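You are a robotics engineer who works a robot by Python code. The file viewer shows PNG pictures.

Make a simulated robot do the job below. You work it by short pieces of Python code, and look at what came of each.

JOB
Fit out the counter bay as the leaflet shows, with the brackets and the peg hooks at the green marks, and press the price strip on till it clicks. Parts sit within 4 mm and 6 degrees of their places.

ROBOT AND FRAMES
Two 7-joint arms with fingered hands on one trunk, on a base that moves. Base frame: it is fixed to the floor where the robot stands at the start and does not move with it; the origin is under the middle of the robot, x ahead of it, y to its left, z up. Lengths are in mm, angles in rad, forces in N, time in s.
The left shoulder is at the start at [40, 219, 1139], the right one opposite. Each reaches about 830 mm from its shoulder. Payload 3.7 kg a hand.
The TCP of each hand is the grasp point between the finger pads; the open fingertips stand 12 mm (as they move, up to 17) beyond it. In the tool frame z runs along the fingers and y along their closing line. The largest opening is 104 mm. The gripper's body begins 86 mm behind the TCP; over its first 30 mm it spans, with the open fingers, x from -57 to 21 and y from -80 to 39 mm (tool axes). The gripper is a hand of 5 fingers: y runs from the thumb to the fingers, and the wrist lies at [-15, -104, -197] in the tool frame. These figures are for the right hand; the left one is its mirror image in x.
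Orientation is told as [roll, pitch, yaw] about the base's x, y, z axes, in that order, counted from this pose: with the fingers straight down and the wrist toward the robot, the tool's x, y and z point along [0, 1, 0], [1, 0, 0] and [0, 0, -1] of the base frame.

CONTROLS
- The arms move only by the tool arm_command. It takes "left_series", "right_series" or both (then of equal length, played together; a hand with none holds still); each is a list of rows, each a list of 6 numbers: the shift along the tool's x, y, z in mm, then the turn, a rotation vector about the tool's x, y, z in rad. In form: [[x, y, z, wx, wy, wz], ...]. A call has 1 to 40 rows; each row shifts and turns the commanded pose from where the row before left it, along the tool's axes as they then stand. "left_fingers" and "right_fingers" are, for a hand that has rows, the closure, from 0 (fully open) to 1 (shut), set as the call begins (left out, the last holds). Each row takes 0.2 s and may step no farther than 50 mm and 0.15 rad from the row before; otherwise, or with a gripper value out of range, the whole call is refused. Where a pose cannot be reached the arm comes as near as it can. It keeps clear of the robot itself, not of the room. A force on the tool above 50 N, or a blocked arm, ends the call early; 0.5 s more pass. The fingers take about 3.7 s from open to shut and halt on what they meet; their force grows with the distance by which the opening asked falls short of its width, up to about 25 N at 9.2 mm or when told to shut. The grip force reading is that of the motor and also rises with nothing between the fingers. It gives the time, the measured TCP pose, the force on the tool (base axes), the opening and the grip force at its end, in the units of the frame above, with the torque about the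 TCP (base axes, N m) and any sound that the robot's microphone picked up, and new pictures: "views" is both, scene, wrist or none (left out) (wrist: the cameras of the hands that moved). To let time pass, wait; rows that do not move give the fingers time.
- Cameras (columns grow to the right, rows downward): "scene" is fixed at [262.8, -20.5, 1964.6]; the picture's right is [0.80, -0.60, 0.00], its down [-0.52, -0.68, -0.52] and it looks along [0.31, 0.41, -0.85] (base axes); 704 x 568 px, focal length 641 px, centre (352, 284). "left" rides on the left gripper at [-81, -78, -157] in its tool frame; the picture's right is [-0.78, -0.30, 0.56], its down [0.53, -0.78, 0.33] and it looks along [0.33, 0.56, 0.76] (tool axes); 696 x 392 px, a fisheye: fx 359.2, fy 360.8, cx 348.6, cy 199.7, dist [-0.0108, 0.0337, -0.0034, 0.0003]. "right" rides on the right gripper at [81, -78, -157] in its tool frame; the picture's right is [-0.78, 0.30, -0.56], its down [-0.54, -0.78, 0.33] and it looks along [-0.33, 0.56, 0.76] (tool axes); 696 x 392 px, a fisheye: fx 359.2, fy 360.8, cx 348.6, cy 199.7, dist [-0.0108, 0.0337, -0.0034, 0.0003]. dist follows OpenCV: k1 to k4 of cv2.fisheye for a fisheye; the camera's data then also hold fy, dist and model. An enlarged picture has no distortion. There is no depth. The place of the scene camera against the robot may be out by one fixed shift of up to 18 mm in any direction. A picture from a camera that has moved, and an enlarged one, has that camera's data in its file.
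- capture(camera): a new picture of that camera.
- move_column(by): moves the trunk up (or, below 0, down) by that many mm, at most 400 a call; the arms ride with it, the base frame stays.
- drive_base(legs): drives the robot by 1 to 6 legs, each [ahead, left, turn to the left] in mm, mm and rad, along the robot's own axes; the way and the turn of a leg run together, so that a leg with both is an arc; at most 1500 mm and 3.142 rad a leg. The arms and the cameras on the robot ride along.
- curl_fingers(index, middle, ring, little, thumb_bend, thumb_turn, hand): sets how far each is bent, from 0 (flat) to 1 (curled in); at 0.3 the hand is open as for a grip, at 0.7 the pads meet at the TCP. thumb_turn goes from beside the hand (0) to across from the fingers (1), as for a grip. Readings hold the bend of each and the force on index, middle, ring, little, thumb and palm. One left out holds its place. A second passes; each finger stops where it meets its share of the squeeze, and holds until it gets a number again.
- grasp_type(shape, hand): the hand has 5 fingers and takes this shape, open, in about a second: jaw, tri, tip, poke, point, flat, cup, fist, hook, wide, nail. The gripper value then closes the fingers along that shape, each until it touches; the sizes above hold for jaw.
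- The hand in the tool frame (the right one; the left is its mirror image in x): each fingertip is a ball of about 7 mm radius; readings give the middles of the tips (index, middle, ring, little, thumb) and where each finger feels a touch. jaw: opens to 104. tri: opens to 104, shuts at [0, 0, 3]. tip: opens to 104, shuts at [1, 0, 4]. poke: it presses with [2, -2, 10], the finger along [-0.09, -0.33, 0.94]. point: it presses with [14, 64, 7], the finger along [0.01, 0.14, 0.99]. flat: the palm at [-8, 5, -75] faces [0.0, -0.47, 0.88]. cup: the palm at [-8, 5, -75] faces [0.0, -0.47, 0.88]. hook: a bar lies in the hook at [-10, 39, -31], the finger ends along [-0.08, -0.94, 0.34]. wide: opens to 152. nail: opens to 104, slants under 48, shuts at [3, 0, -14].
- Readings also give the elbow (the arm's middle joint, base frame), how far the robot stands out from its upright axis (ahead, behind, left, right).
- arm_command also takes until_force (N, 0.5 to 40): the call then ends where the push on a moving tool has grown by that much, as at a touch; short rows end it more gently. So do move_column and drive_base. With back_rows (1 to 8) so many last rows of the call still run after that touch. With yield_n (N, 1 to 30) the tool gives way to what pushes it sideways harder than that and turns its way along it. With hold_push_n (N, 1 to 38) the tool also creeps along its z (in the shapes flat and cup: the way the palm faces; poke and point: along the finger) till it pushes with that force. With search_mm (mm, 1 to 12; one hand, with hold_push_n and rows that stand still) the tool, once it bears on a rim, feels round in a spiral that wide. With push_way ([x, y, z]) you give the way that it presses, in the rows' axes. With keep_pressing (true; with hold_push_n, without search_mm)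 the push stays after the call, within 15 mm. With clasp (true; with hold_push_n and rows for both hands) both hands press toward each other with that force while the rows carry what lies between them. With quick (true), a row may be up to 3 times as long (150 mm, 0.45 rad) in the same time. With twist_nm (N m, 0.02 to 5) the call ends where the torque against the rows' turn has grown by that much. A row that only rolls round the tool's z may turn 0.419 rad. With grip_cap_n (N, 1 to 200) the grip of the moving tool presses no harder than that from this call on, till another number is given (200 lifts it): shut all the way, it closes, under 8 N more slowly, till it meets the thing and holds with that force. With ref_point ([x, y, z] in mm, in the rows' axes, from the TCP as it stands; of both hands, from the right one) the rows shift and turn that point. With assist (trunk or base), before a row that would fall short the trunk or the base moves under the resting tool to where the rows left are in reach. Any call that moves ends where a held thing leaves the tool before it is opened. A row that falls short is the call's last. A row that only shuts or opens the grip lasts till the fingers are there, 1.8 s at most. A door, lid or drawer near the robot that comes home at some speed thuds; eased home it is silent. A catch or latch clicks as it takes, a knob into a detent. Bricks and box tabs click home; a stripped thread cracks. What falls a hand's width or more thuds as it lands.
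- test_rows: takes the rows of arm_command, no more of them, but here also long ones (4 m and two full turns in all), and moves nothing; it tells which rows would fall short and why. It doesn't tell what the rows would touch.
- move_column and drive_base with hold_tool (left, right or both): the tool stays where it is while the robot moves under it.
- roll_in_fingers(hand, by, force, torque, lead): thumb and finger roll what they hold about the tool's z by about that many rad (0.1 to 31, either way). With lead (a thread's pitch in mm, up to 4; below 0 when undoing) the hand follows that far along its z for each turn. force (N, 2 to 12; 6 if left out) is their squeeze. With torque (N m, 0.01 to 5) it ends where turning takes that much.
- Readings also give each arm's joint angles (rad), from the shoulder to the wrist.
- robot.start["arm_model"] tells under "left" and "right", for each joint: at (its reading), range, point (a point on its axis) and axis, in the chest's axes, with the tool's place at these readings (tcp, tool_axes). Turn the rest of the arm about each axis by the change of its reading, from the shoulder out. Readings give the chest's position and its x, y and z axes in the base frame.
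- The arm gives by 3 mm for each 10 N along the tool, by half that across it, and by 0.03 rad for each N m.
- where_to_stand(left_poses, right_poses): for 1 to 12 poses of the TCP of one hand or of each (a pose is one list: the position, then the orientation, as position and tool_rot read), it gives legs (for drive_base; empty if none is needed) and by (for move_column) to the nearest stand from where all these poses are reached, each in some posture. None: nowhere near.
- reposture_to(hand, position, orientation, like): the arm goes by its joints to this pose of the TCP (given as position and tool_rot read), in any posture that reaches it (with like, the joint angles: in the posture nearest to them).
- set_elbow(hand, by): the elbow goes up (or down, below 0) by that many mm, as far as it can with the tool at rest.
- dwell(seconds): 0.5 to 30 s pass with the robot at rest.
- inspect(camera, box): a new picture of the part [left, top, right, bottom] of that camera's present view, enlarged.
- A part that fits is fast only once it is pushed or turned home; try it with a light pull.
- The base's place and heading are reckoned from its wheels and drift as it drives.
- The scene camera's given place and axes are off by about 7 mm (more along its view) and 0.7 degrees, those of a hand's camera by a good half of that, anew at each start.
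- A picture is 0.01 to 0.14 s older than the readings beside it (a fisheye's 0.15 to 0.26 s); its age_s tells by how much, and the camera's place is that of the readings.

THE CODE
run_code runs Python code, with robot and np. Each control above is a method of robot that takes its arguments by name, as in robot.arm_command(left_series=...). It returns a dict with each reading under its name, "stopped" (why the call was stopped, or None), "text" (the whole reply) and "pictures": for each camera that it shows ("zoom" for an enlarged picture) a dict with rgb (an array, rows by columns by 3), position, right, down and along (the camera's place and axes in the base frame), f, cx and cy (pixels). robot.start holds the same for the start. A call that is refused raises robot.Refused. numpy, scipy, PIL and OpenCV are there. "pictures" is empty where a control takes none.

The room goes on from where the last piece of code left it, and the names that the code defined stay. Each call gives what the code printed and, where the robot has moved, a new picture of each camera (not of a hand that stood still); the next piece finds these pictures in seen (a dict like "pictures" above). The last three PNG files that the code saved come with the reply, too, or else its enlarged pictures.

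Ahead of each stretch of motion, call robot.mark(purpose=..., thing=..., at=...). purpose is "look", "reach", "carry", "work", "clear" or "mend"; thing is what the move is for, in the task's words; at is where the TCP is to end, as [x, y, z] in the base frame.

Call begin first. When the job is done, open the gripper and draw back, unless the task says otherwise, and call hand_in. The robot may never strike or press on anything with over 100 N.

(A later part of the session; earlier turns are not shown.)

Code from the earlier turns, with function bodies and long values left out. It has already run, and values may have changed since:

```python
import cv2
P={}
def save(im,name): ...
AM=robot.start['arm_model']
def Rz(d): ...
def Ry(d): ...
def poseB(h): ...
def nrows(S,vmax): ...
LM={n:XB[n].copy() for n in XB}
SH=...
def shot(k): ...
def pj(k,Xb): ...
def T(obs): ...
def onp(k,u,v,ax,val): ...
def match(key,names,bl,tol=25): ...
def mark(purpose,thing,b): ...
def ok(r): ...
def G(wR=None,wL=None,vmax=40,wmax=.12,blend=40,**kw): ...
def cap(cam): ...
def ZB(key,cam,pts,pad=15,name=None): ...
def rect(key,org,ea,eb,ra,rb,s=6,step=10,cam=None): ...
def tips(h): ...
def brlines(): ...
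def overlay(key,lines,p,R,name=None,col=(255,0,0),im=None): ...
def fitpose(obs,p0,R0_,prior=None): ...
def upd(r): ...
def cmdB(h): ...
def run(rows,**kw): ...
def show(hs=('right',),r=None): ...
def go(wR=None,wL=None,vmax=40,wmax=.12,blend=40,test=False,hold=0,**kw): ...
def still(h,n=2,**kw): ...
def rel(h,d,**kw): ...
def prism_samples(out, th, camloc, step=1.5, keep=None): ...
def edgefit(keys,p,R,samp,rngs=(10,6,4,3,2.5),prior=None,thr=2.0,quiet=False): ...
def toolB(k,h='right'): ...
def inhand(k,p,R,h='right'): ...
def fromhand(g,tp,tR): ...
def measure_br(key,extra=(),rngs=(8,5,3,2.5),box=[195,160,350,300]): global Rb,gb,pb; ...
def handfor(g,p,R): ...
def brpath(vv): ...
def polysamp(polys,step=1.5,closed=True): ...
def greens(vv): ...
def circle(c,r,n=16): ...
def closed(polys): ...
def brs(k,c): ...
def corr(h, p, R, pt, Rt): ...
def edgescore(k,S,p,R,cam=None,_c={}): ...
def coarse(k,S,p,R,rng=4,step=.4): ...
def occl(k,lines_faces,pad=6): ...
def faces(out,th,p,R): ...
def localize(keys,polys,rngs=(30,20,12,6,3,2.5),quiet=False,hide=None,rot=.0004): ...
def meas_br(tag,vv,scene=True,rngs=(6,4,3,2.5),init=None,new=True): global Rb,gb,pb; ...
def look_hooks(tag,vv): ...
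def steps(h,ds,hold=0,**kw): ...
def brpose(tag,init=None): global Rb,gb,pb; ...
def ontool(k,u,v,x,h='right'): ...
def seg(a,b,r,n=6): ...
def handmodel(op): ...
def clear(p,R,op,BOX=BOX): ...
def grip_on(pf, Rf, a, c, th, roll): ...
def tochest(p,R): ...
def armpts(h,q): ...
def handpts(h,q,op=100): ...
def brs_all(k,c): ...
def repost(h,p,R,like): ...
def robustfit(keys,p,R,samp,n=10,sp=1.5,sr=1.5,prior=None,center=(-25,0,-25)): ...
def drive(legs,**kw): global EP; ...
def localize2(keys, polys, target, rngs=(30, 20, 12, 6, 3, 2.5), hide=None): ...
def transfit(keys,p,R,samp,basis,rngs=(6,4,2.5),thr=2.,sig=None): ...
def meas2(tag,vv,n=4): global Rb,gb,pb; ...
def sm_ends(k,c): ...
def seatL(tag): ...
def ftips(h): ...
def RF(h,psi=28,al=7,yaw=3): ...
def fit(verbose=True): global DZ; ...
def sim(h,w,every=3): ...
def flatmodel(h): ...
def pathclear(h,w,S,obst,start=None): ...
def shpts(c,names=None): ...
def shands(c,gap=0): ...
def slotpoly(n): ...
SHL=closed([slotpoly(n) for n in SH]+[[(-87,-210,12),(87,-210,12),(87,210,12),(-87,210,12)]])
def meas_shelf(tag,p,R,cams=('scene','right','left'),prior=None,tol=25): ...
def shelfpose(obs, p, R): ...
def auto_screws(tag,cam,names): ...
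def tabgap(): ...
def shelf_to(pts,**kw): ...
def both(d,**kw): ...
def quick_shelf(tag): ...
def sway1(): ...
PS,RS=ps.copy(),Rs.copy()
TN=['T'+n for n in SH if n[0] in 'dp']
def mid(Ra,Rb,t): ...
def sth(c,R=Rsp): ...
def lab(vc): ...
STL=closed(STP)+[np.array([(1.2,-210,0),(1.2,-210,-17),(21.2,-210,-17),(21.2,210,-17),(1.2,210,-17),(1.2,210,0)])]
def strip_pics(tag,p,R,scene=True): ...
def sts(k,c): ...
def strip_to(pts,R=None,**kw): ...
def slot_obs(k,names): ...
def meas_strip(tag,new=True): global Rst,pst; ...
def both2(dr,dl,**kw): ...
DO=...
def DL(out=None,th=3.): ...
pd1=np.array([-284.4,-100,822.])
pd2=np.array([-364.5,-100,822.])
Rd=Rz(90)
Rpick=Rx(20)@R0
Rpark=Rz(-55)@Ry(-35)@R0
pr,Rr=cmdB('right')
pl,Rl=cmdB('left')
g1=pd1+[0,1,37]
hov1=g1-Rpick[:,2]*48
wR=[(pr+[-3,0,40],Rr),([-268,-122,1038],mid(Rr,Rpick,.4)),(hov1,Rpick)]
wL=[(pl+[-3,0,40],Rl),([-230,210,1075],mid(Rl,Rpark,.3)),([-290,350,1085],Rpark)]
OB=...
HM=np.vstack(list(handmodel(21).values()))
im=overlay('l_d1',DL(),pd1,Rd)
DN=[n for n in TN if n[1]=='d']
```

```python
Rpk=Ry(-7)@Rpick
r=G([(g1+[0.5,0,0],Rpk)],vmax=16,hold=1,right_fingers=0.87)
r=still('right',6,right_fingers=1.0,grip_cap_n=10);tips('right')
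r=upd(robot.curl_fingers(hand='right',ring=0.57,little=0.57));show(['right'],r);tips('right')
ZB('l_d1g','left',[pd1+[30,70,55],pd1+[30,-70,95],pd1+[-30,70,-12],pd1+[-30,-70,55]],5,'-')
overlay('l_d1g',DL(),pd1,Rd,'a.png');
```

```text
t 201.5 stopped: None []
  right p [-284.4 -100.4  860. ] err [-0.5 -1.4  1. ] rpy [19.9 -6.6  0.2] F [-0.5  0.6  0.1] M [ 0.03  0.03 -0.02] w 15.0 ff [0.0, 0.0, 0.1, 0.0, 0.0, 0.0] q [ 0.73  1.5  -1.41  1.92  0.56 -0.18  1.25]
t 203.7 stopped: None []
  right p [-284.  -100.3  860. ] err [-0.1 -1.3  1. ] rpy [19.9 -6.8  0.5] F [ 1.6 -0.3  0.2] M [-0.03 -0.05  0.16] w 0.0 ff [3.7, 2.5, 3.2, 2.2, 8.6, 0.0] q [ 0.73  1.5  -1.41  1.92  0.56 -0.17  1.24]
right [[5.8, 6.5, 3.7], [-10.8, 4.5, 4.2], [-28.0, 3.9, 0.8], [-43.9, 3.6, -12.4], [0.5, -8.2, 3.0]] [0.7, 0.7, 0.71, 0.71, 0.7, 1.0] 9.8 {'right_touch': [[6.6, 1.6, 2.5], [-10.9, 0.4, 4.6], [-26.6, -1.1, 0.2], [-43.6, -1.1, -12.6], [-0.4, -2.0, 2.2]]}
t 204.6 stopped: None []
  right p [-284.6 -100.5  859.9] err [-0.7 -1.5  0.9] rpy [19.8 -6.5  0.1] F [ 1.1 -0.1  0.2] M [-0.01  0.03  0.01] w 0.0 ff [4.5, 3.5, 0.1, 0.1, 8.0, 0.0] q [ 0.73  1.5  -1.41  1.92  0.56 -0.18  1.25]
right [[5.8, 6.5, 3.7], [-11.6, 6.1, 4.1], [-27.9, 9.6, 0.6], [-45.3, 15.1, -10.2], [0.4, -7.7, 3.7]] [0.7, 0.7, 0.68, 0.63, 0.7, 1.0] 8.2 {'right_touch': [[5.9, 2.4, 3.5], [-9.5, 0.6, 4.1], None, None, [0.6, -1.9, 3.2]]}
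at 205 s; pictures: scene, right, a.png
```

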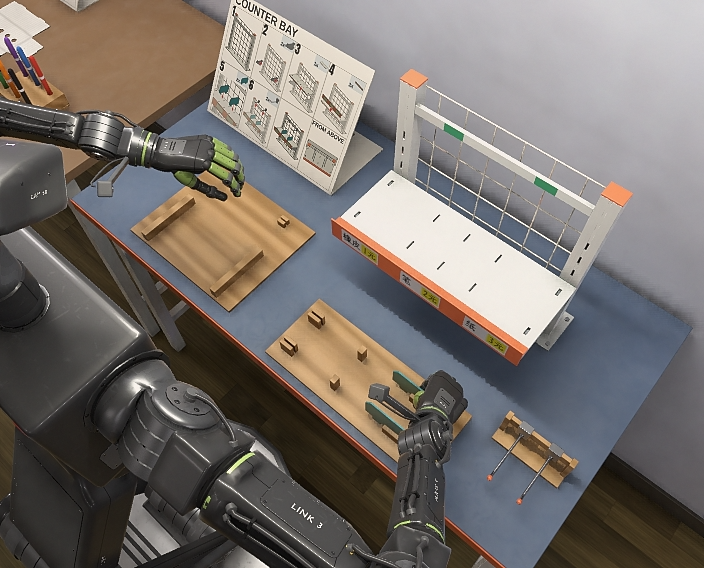

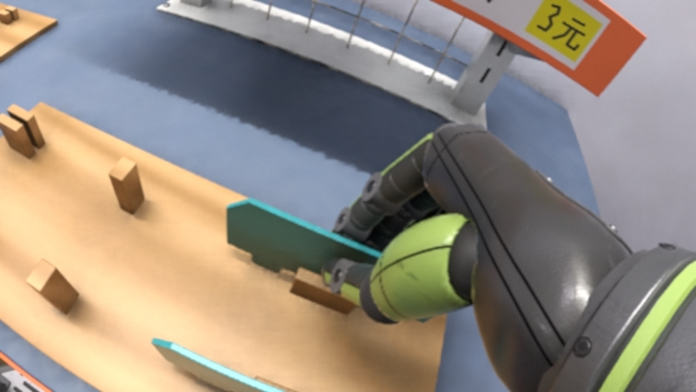

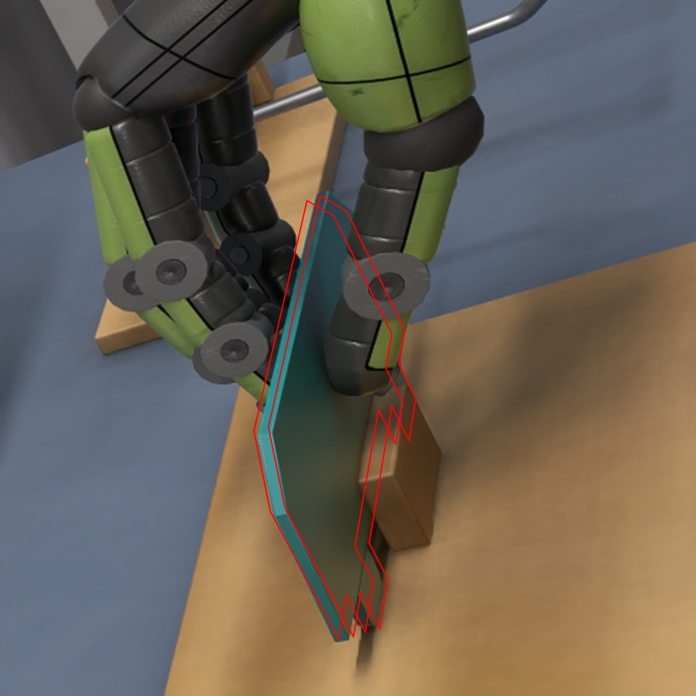

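```python
PD={'R':(LM['Td3b']+LM['Td3f'])/2,'L':(LM['Td1b']+LM['Td1f'])/2};print(PD)
mark('carry','divider',PD['R']+[0,0,38])
r=rel('right',np.array([0,0,30.]),vmax=7,hold=2,until_force=6)
def dpts(p,R): return [p+R@[a,0,c] for a,c in [(-70,-14),(70,-14),(70,57),(-70,57)]]
pd=pd1+[0,0,29];RD=Rz(90)
for c in ['right','left','scene']: ZB('dl'+c[0],c,dpts(pd,RD),8,'-')
for c,n in zip('rls','abc'): overlay('dl'+c,DL(),pd,RD,n+'.png')
```

```text
{'R': array([-79.61 , -68.695, 995.344]), 'L': array([-79.903,  71.305, 995.319])}
t 206.7 stopped: None []
  right p [-286.   -99.7  889.1] err [-2.1 -0.7  0.1] rpy [19.8 -6.7  0.1] F [ 0.1 -0.  -0.2] M [ 0.02 -0.01 -0.01] w 0.0 ff [4.7, 3.2, 0.0, 0.0, 7.8, 0.0] q [ 0.8   1.56 -1.41  1.99  0.82 -0.22  1.02]
at 207 s; pictures: scene, right, a.png, b.png, c.png
```

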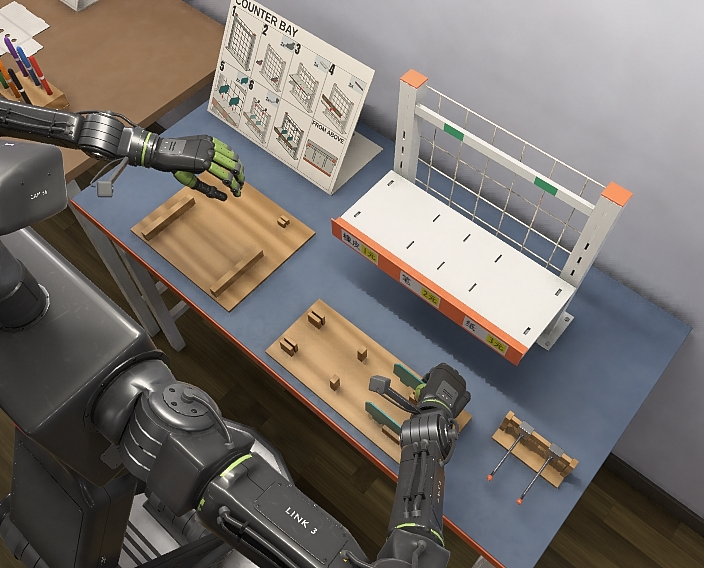

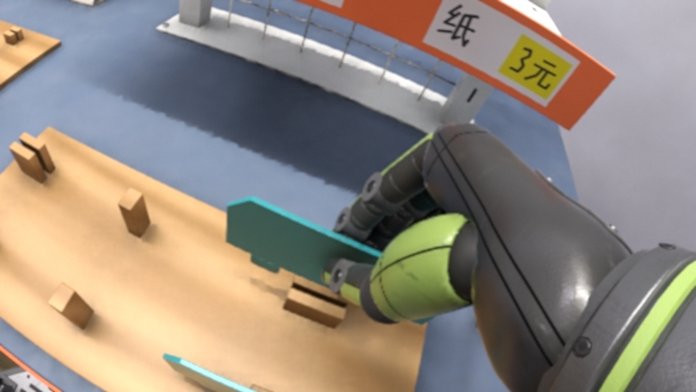

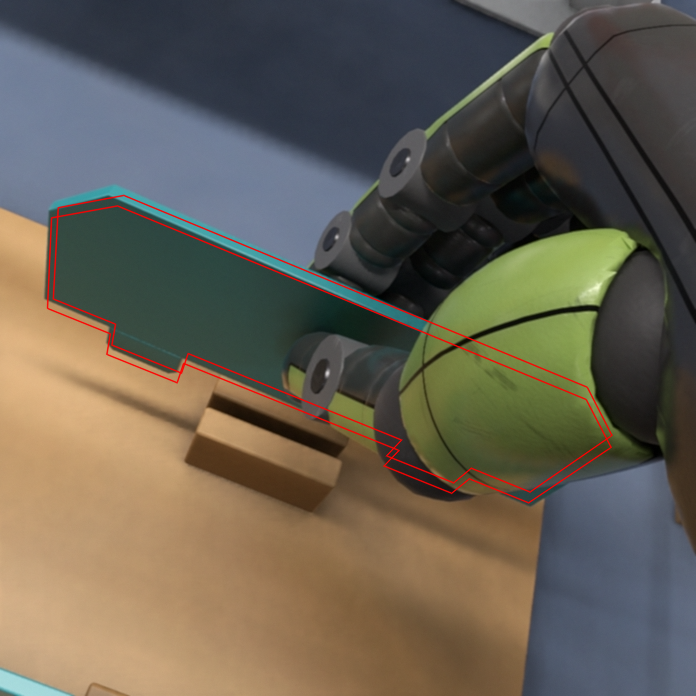

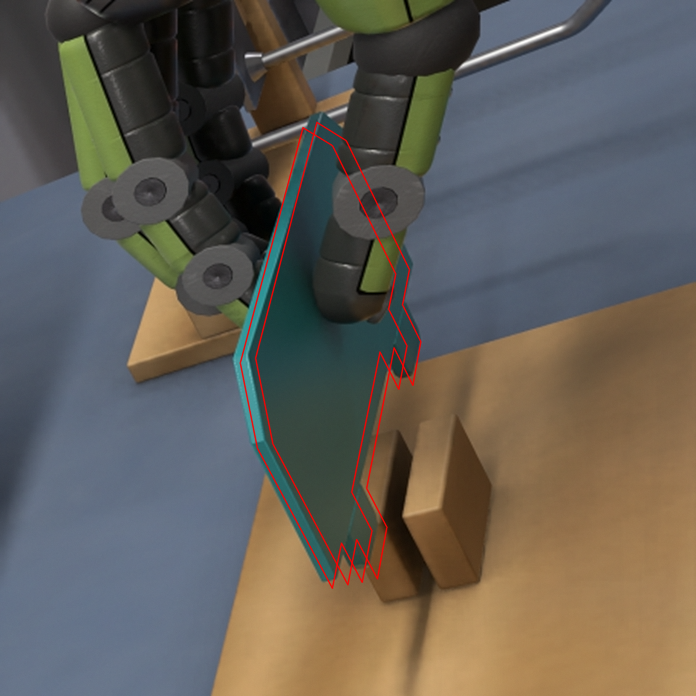

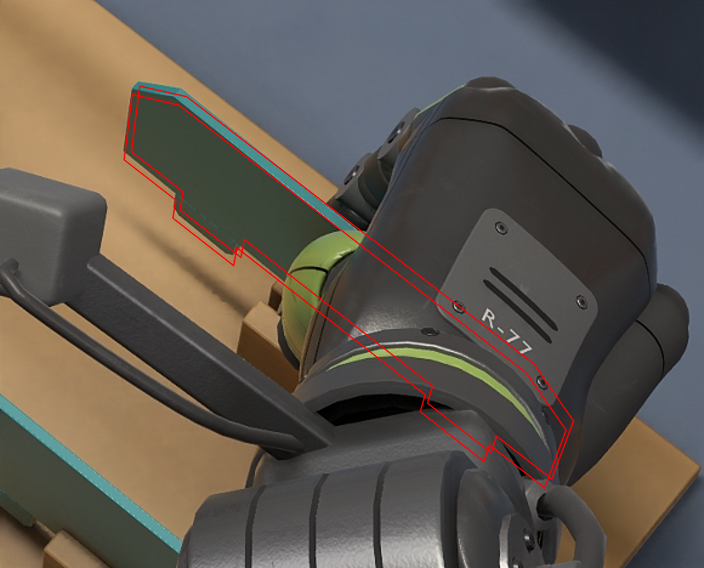

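```python
def dsamp(k,c):
    cam=P[k]['cam']
    keep={'right':lambda q:q[0]>12,'scene':lambda q:q[0]>18,'left':lambda q:q[1]>40 or q[0]>10 or (q[1]<=0)}[cam]
    return prism_samples(DO,3.,c,1.0,keep)
ZB('dlr2','right',[pd+RD@[a,0,c] for a,c in [(70,57),(70,-14),(5,57),(5,-14)]],4,'-')
ZB('dls2','scene',[pd+RD@[a,0,c] for a,c in [(70,57),(70,-14),(15,57),(15,-14)]],8,'-')
pd,RD=edgefit(['dlr2','dls2','dll'],pd+[0.5,0,1],RD,dsamp,rngs=(12,8,5,3,2.5))
overlay('dlr2',DL(),pd,RD,'a.png')
save(np.vstack([rect(k,pd+RD@[0,1.5,0],RD[:,0],RD[:,2],(10,75),(-18,62),s=8,step=5) for k in ['dlr2']]),'b.png')
save(rect('dls2',pd+RD@[0,1.5,0],RD[:,0],RD[:,2],(10,75),(-18,62),s=8,step=5),'c.png')
```

```text
n [185, 209, 524] med 0.61 p [-284.65  -99.11  853.16] rpy [-0.72 -0.07 88.92] sd [0.03 0.03 0.06] [0.06 0.02 0.03]
at 207 s; pictures: a.png, b.png, c.png
```

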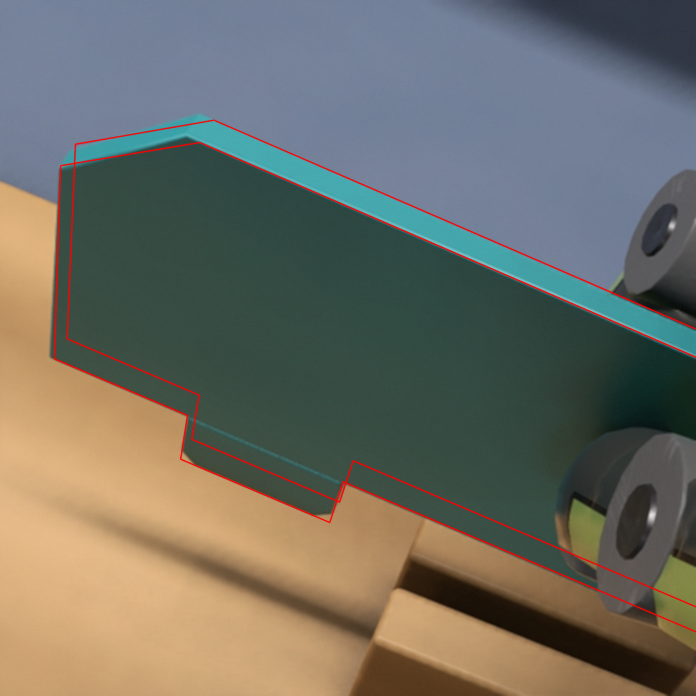

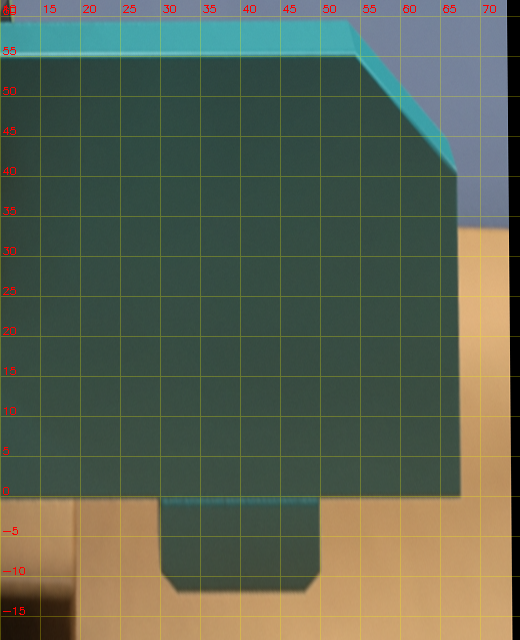

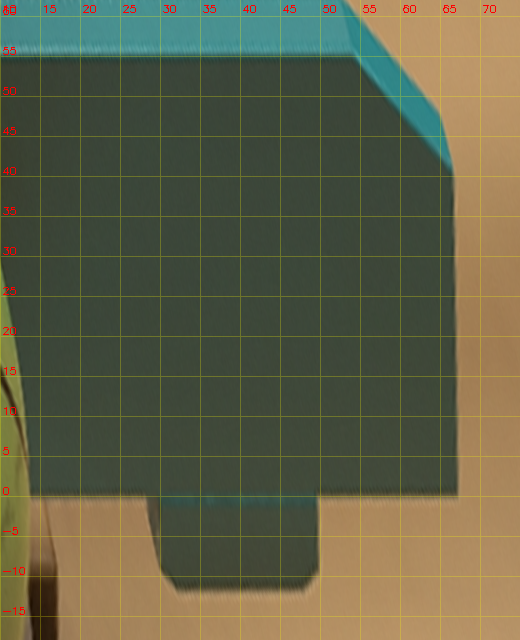

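```python
half=[(30,0),(30,-9.6),(32,-12),(48,-12),(50,-9.6),(50,0),(67.2,0),(67.2,40.5),(54.6,55)]
DO=np.array([(-a,c) for a,c in half[::-1]]+half,float)
gD=inhand('dlr2',pd,RD);print(gD[0].round(1))
def dpath(gD,tgt,h0=20):
    ph,Rh=handfor(gD,tgt+[0,0,h0],RS);pc,Rc=cmdB('right')
    return [([-280,-88+(tgt[1]+69)*.25,1075],mid(Rc,Rh,.55)),([-200,tgt[1]*.8-14,1098],mid(Rc,Rh,.85)),(ph+[-8,0,38],Rh),(ph,Rh)]
w=dpath(gD,PD['R'])
go(w,vmax=28,wmax=.085,test=2);sim('right',w)
DS=np.c_[(polysamp([np.c_[DO[:,0],0*DO[:,0],DO[:,1]]],step=4)[:,:3]@gD[1].T+gD[0]),np.full(len(polysamp([np.c_[DO[:,0],0*DO[:,0],DO[:,1]]],step=4)),1.5)]
OB.update(rail=(np.array([0,-175,1168]),np.array([11,175,1186])),grid=(np.array([22,-175,820]),np.array([30,175,1225])),upR=(np.array([0,-208,800]),np.array([36,-172,1232])),upL=(np.array([0,172,800]),np.array([36,208,1232])),d2=(np.array([-366,-167,810]),np.array([-363,-33,877])))
print(pathclear('right',w,DS,OB),pathclear('right',w,np.vstack(list(handmodel(3).values())),OB))
print(AM['right']['range'])
```

```text
[-11.6  -2.8  33.9]
24 rows: ['every row is in reach']
right 0 [-284.  -99.  889.] [ 0.8   1.55 -1.41  1.99  0.75 -0.23  1.09] 0.0 elbow [-633. -289. 1212.]
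right 3 [-283.  -96.  932.] [ 0.85  1.61 -1.37  2.17  0.51 -0.47  1.5 ] 0.0 elbow [-647. -290. 1227.]
right 6 [-281.  -92. 1007.] [ 0.99  1.61 -1.24  2.39  0.6  -0.99  1.76] 0.0 elbow [-646. -290. 1231.]
right 9 [-272.  -86. 1074.] [ 1.17  1.39 -1.09  2.43  0.76 -1.61  1.95] 0.0 elbow [-583. -281. 1208.]
right 12 [-215.  -73. 1093.] [ 1.35  1.02 -1.19  2.17  0.73 -2.01  2.16] 0.0 elbow [-476. -233. 1196.]
right 15 [-115.  -68. 1091.] [ 1.52  0.72 -1.4   1.62  0.73 -1.98  2.26] 0.0 elbow [-403. -166. 1219.]
right 18 [ -81.  -68. 1051.] [ 1.47  0.62 -1.44  1.42  0.68 -1.89  2.28] 0.0 elbow [-386. -140. 1203.]
{'strip': 27, 'shelf': 5, 'grid': 33} {'strip': 53, 'shelf': 38, 'rail': 44, 'grid': 58, 'd2': 55}
[[-1.15192, 2.96706], [-0.40143, 2.56563], [-2.56563, 2.56563], [0.03491, 2.51327], [-2.86234, 2.86234], [-2.00713, 2.00713], [-3.00197, 3.00197]]
at 207 s; pictures: scene
```

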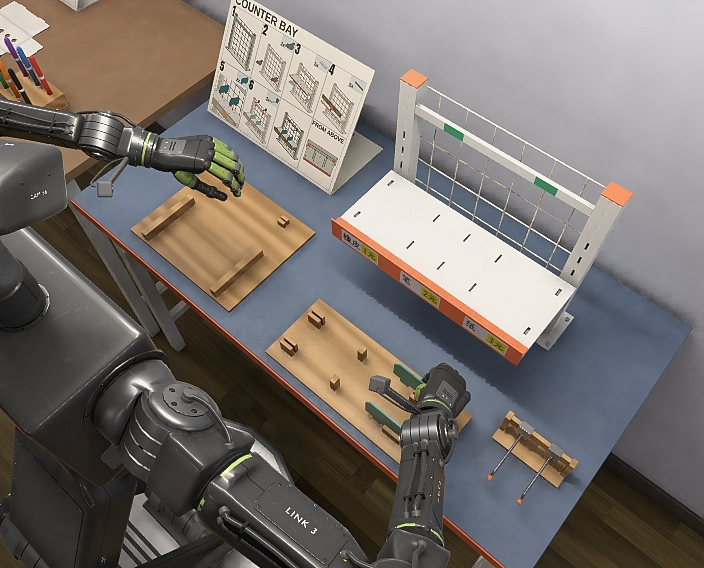

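```python
def dpath(gD,tgt,h0=20):
    ph,Rh=handfor(gD,tgt+[0,0,h0],RS);pc,Rc=cmdB('right')
    return [([-278,-92+(tgt[1]+69)*.2,1075],mid(Rc,Rh,.45)),([-195,tgt[1]*.65-30,1098],mid(Rc,Rh,.72)),(ph+[-8,0,38],mid(Rc,Rh,.98)),(ph,Rh)]
for s in 'RL':
    w=dpath(gD,PD[s]);go(w,vmax=28,wmax=.085,test=2);sim('right',w)
    print(pathclear('right',w,DS,OB),pathclear('right',w,np.vstack(list(handmodel(3).values())),OB))
```

```text
22 rows: ['every row is in reach']
right 0 [-284.  -99.  889.] [ 0.8   1.55 -1.41  1.99  0.75 -0.23  1.09] 0.0 elbow [-633. -289. 1212.]
right 3 [-282.  -97.  940.] [ 0.87  1.63 -1.36  2.17  0.58 -0.47  1.45] 0.0 elbow [-650. -290. 1230.]
right 6 [-279.  -94. 1031.] [ 1.03  1.63 -1.18  2.39  0.72 -1.02  1.68] 0.0 elbow [-651. -290. 1235.]
right 9 [-243.  -85. 1085.] [ 1.21  1.31 -1.07  2.33  0.77 -1.62  1.88] 0.0 elbow [-559. -274. 1202.]
right 12 [-169.  -73. 1096.] [ 1.32  0.93 -1.14  1.99  0.65 -1.95  2.04] 0.0 elbow [-455. -216. 1186.]
right 15 [ -88.  -68. 1080.] [ 1.38  0.62 -1.21  1.47  0.54 -1.99  2.14] 0.0 elbow [-389. -141. 1184.]
right 17 [ -81.  -68. 1051.] [ 1.34  0.6  -1.22  1.42  0.51 -1.95  2.18] 0.0 elbow [-387. -134. 1172.]
{'strip': 27, 'shelf': 5, 'grid': 33} {'strip': 53, 'shelf': 38, 'rail': 44, 'grid': 58, 'd2': 55}
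22 rows: ['every row is in reach']
right 0 [-284.  -99.  889.] [ 0.8   1.55 -1.41  1.99  0.75 -0.23  1.09] 0.0 elbow [-633. -289. 1212.]
right 3 [-282.  -89.  940.] [ 0.87  1.61 -1.35  2.19  0.55 -0.5   1.47] 0.0 elbow [-646. -290. 1227.]
right 6 [-279.  -72. 1031.] [ 1.04  1.57 -1.18  2.43  0.69 -1.11  1.73] 0.0 elbow [-633. -289. 1225.]
right 9 [-243.  -30. 1085.] [ 1.25  1.12 -1.12  2.36  0.74 -1.81  1.99] 0.0 elbow [-504. -249. 1188.]
right 12 [-169.   30. 1096.] [ 1.6   0.68 -1.49  1.95  0.85 -2.01  2.37] 0.0 elbow [-395. -156. 1238.]
right 15 [ -88.   72. 1080.] [ 1.62  0.31 -1.59  1.33  0.88 -1.99  2.48] 0.0 elbow [-346.  -49. 1244.]
right 17 [ -81.   72. 1051.] [ 1.57  0.28 -1.61  1.27  0.86 -1.95  2.51] 0.0 elbow [-344.  -40. 1229.]
{'strip': 27, 'shelf': 5, 'grid': 33} {'strip': 53, 'shelf': 38, 'rail': 44, 'grid': 59, 'upL': 37, 'd2': 55}
at 207 s; pictures: scene
```

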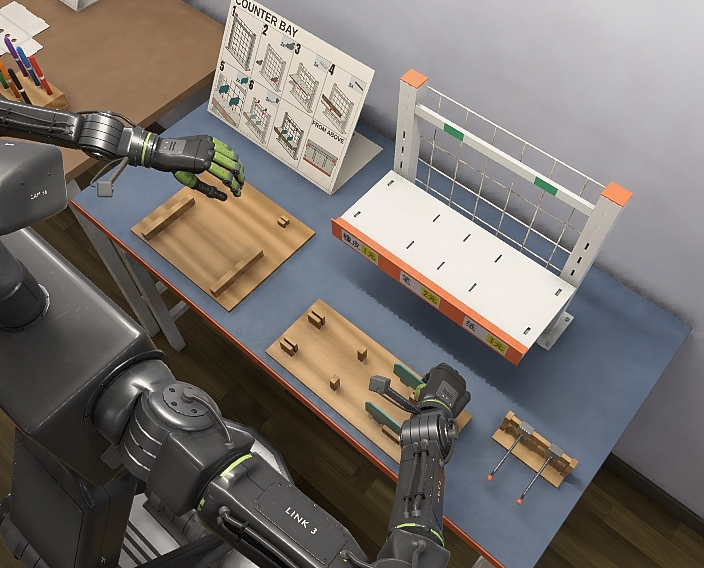

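```python
r=G(dpath(gD,PD['R']),vmax=28,wmax=.085,hold=4)
pd,RD=fromhand(gD,*poseB('right'))
def dpics(tag):
    for c in ['right','left','scene']: ZB(tag+c[0],c,dpts(pd,RD)+[pd+[60,0,-25],pd+[-60,0,-25]],6,'-')
def dshow(tag):
    for c,n in zip('rls','abc'): overlay(tag+c,DL(),pd,RD,n+'.png',im=overlay(tag+c,SHL,PS,RS,col=(0,0,255)))
dpics('dh');dshow('dh');print(pd-PD['R'])
```

```text
t 212.0 stopped: None []
  right p [ -80.3  -67.3 1051.1] err [ 0.3  0.5 -0.2] rpy [ 19.9  -6.1 -88.9] F [ 0.2 -0.3 -0.5] M [-0.01  0.01  0.02] w 0.0 ff [4.8, 3.0, 0.0, 0.0, 7.8, 0.0] q [ 1.35  0.61 -1.24  1.42  0.53 -1.96  2.18]
[ 0.017  0.425 19.803]
at 212 s; pictures: scene, right, a.png, b.png, c.png
```

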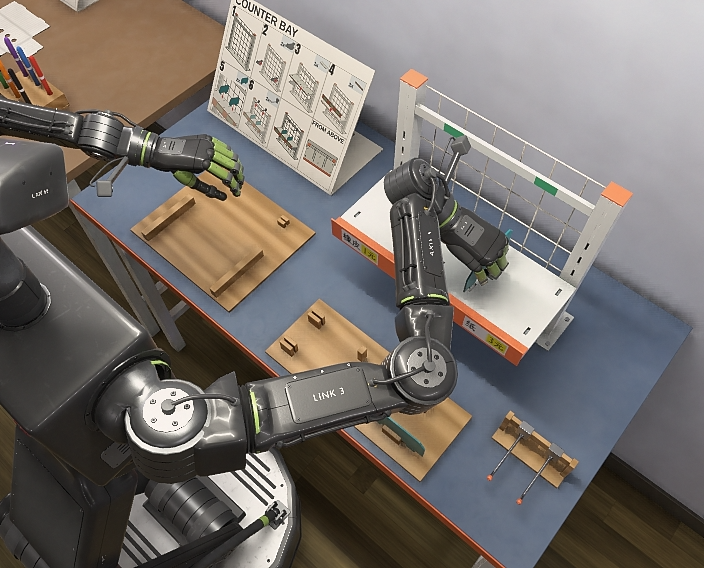

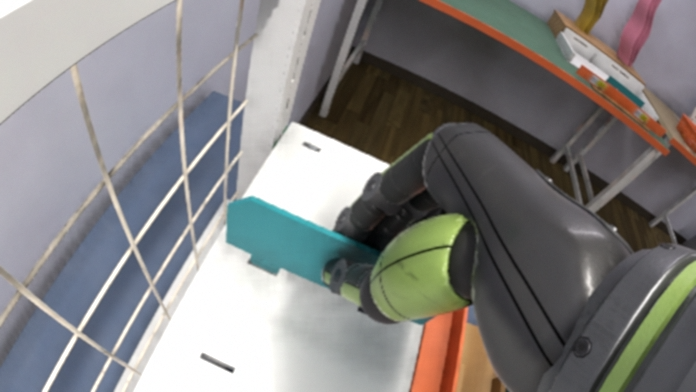

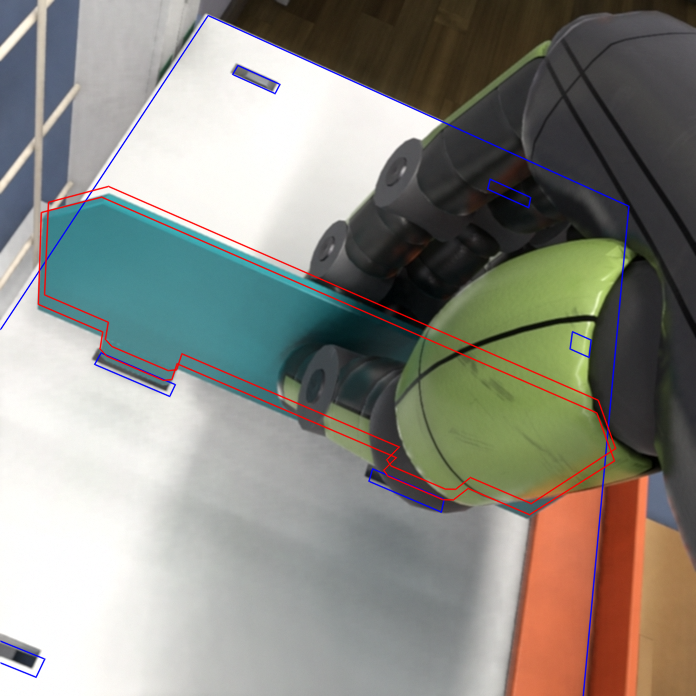

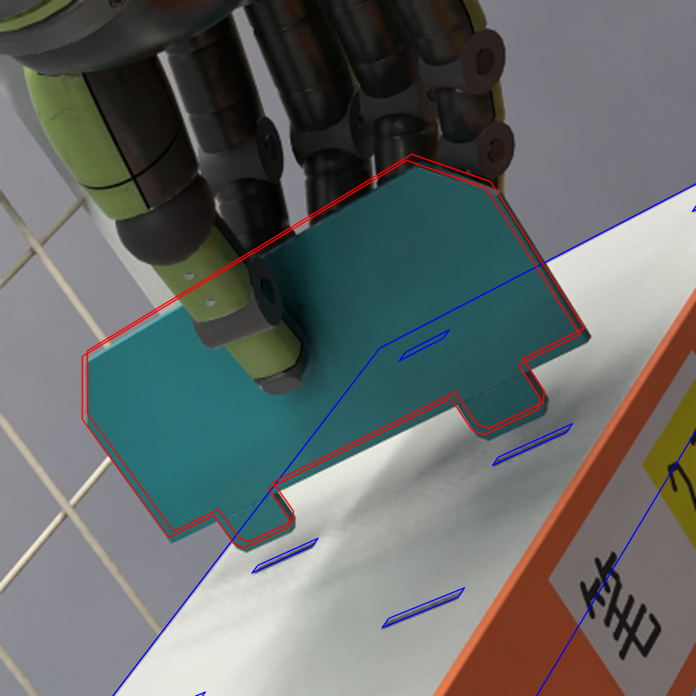

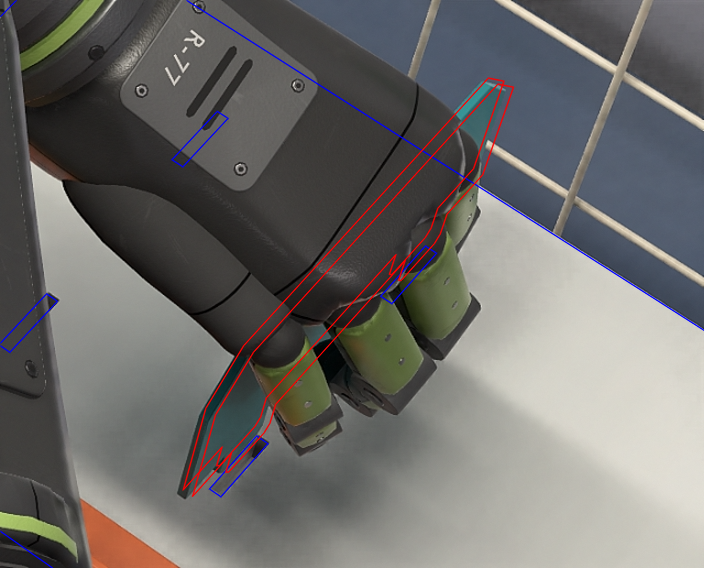

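```python
def teal(k,d=7):
    im=P[k]['rgb'].astype('f4');m=((im[...,1]>im[...,0]*1.25+3)&(im[...,2]>im[...,0]*1.2+3)&(im[...,1]>im[...,2]*.88)).astype('u1')
    m=cv2.morphologyEx(m,cv2.MORPH_OPEN,np.ones((3,3),'u1'));return cv2.dilate(m,cv2.getStructuringElement(cv2.MORPH_ELLIPSE,(2*d+1,2*d+1)))
def slotW(n): return np.array(slotpoly(n))@RS.T+PS
def meas_div(tag,s,new=True,cams='rls'):
    global pd,RD
    n='3' if s=='R' else '1'
    if new:
        dpics(tag);ZB(tag+'r2','right',[pd+RD@[a,0,c] for a,c in [(70,57),(70,-24),(5,57),(5,-24)]],4,'-')
    ks={'r':tag+'r2','l':tag+'l','s':tag+'s'}
    TM={k:teal(k) for k in list(ks.values())+[tag+'r']}
    def vis(k,names,d=3):
        S=polysamp([slotW(a) for a in names],step=.7);uv=pj(k,S[:,:3]).astype(int);m=teal(k,d);H,Wd=m.shape
        ins=(uv[:,0]>3)&(uv[:,1]>3)&(uv[:,0]<Wd-3)&(uv[:,1]<H-3);S,uv=S[ins],uv[ins];return S[m[uv[:,1],uv[:,0]]==0]
    if 'l' in cams: print(' left cam shift',localize2([tag+'l'],vis(tag+'l',['d1b','d1f','d2b','d2f','d3b','d3f']),PD[s])[0].round(2))
    if 'r' in cams: print(' right cam shift',localize2([tag+'r2'],vis(tag+'r2',['d'+n+'b']),LM['Td'+n+'b'])[0].round(2))
    def samp(k,c):
        S=prism_samples(DO,3.,c,1.0);S[S[:,2]<-.1,1]*=TABT/3.;uv=pj(k,S[:,:3]@RD.T+pd).astype(int);m=TM[k]
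        return S[m[np.clip(uv[:,1],0,m.shape[0]-1),np.clip(uv[:,0],0,m.shape[1]-1)]>0]
    keys=[ks[c] for c in cams]+([tag+'r'] if 'r' in cams else [])
    pd,RD=edgefit(keys,pd,RD,samp,rngs=(14,10,6),quiet=True)
    TM={k:teal(k,3) for k in TM}
    pd,RD=edgefit(keys,pd,RD,samp,rngs=(5,3,2.5))
    print(' back tab',((pd+RD@[40,0,-12]-LM['Td'+n+'b'])@RS).round(2),'front tab',((pd+RD@[-40,0,-12]-LM['Td'+n+'f'])@RS).round(2))
    for c,nm in zip('rls','abc'): overlay(ks[c],DL(),pd,RD,nm+'.png',im=overlay(ks[c],SHL,PS,RS,col=(0,0,255)))
TABT=2.6
pd=pd+[0,0,-1.5]
meas_div('dh','R')
```

```text
left cam shift [-0.25 -0.32  0.38]
 right cam shift [-1.31  0.69 -0.43]
 n [266, 404, 93, 324] med 0.48 p [ -81.43  -66.67 1013.85] rpy [-0.01 -0.57  0.23] sd [0.02 0.03 0.03] [0.02 0.04 0.03]
 back tab [-1.62  2.1   6.45] front tab [-1.62  1.94  6.61]
at 212 s; pictures: a.png, b.png, c.png
```

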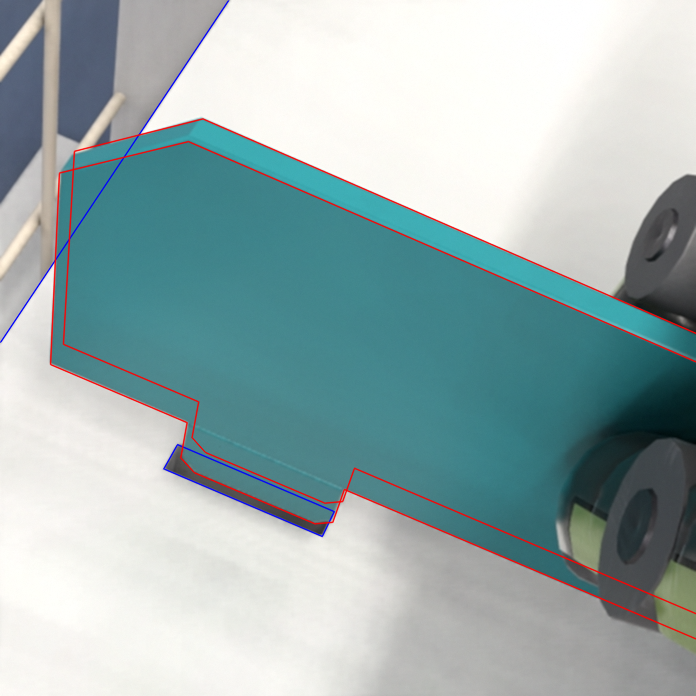

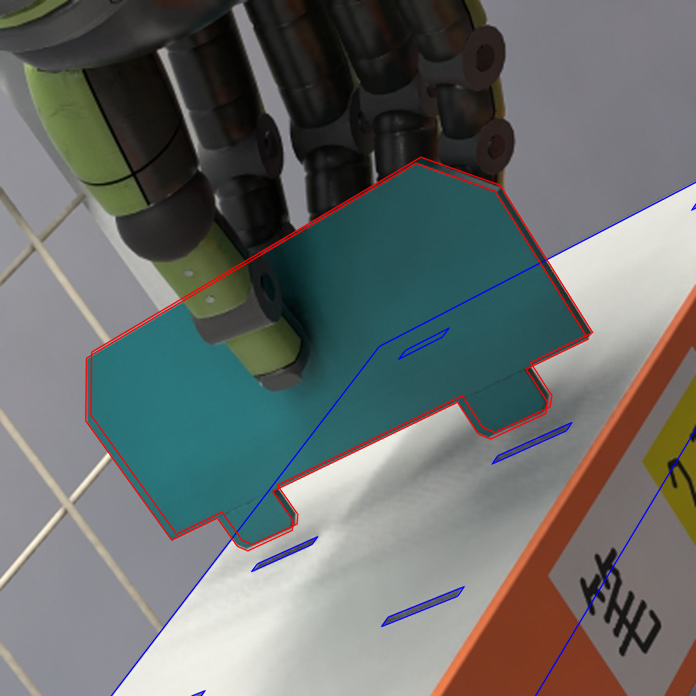

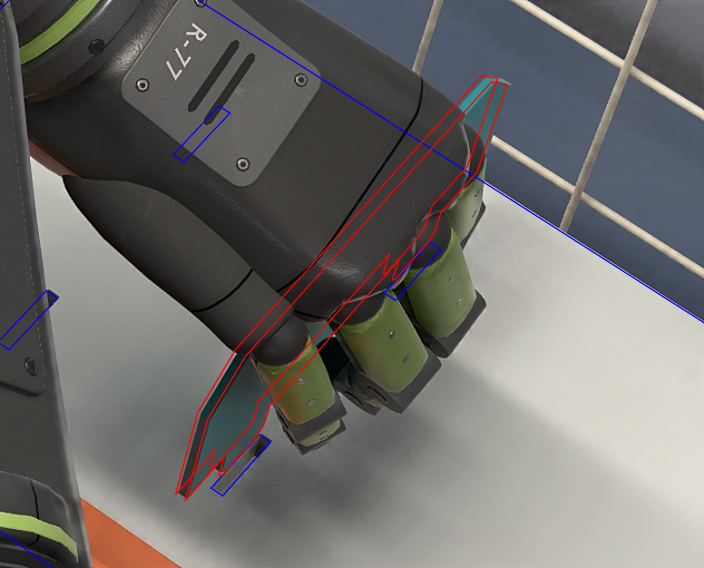

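```python
r=G([corr('right',pd,RD,PD['R']+[0,0.1,13.5],RS)],vmax=3,hold=4)
pd=PD['R']+[0,0,13.5];RD=RS.copy()
meas_div('dh2','R')
```

```text
t 213.3 stopped: None []
  right p [ -79.7  -70.5 1047. ] err [-0.8 -0.8  0.7] rpy [ 19.9  -6.1 -88.9] F [ 0.3 -0.  -0.6] M [-0.01 -0.01  0.  ] w 0.0 ff [4.7, 2.9, 0.0, 0.0, 7.8, 0.1] q [ 1.34  0.61 -1.24  1.42  0.53 -1.94  2.18]
 left cam shift [-0.32 -0.42  0.44]
 right cam shift [-1.17  0.33 -0.26]
 n [272, 428, 192, 320] med 0.48 p [ -79.67  -70.52 1009.57] rpy [ 0.2  -0.49  0.18] sd [0.02 0.02 0.03] [0.02 0.03 0.02]
 back tab [ 0.07 -1.74  2.09] front tab [ 0.07 -1.82  2.36]
at 213 s; pictures: scene, right, a.png, b.png, c.png
```

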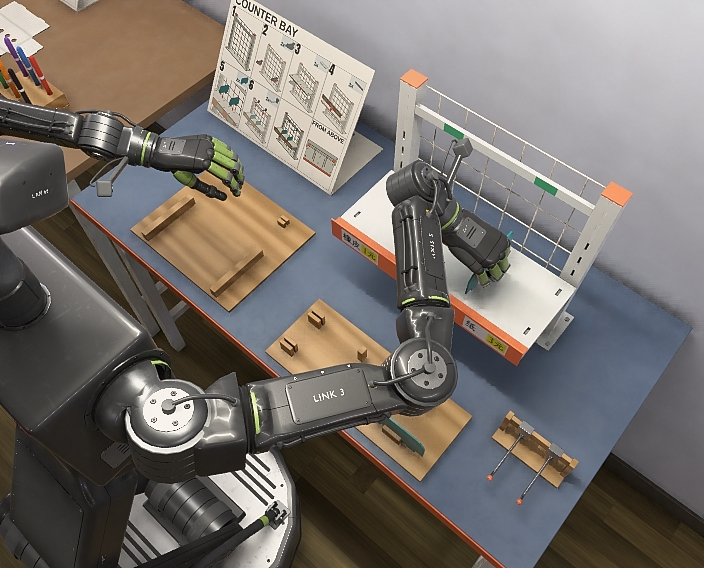

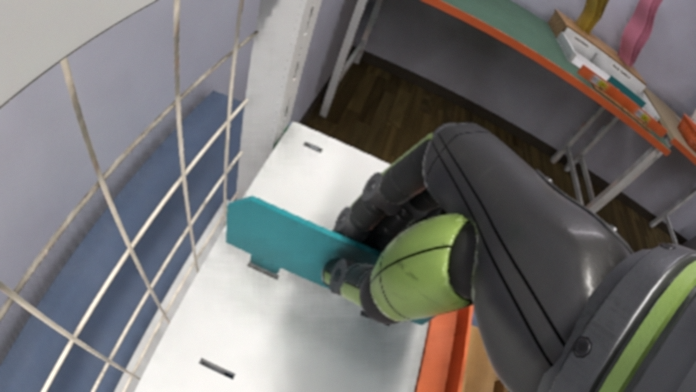

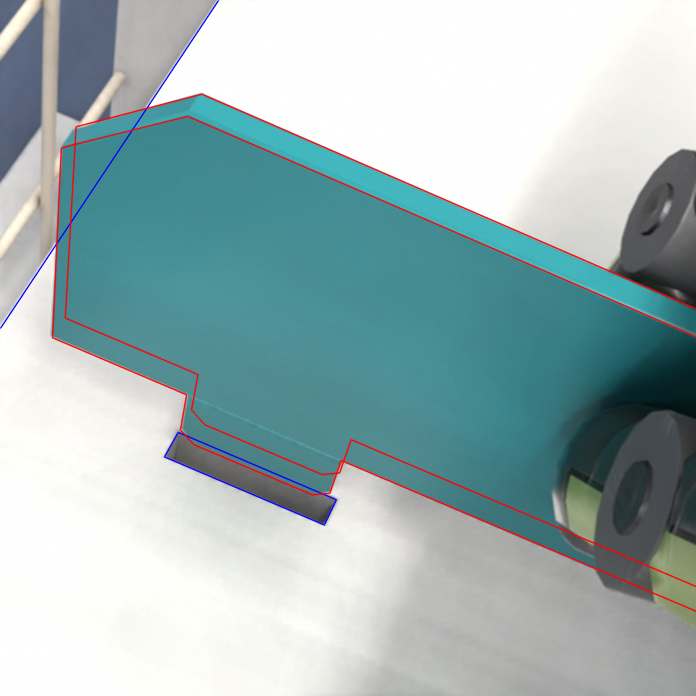

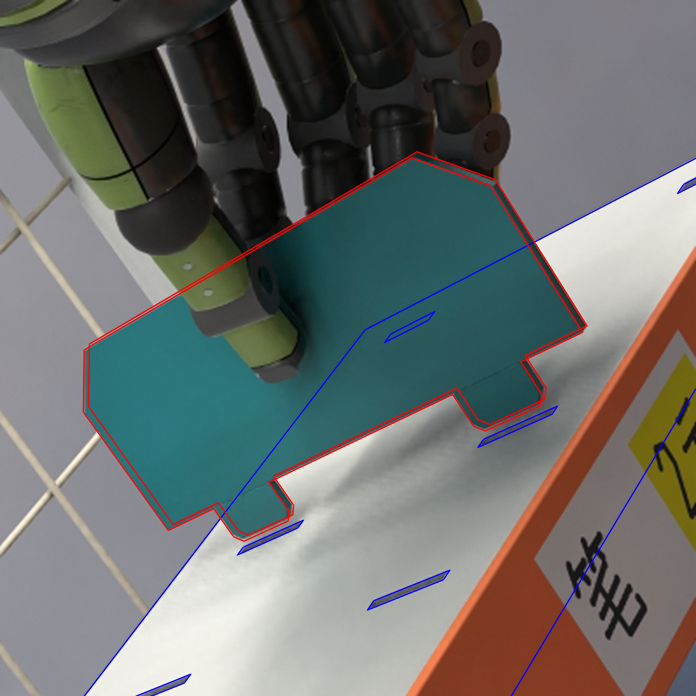

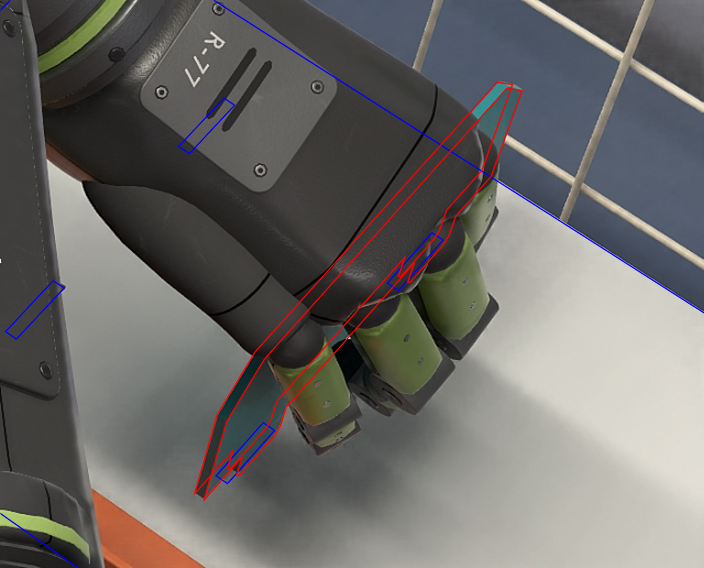

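```python
r=steps('right',[[0,0.6,-0.6],[0,0.5,-1.2],[0,0.1,-1.6]],hold=4)
pd=pd+[0,1.3,-3];meas_div('dh3','R')
```

```text
t 214.8 stopped: None []
  right p [ -78.4  -71.  1044.7] err [ 0.4 -2.5  1.8] rpy [ 19.9  -6.1 -88.9] F [ 0.2 -0.  -0.2] M [ 0.01 -0.03  0.03] w 0.0 ff [4.8, 3.0, 0.0, 0.1, 7.9, 0.1] q [ 1.34  0.61 -1.24  1.41  0.52 -1.94  2.18]
 left cam shift [-0.31 -0.35  0.21]
 right cam shift [ 0.15 -0.51  0.25]
 n [273, 416, 195, 325] med 0.46 p [ -78.92  -69.34 1006.42] rpy [ 0.23 -0.43  0.2 ] sd [0.02 0.02 0.03] [0.02 0.03 0.02]
 back tab [ 0.77 -0.54 -1.11] front tab [ 0.77 -0.66 -0.75]
at 215 s; pictures: scene, right, a.png, b.png, c.png
```

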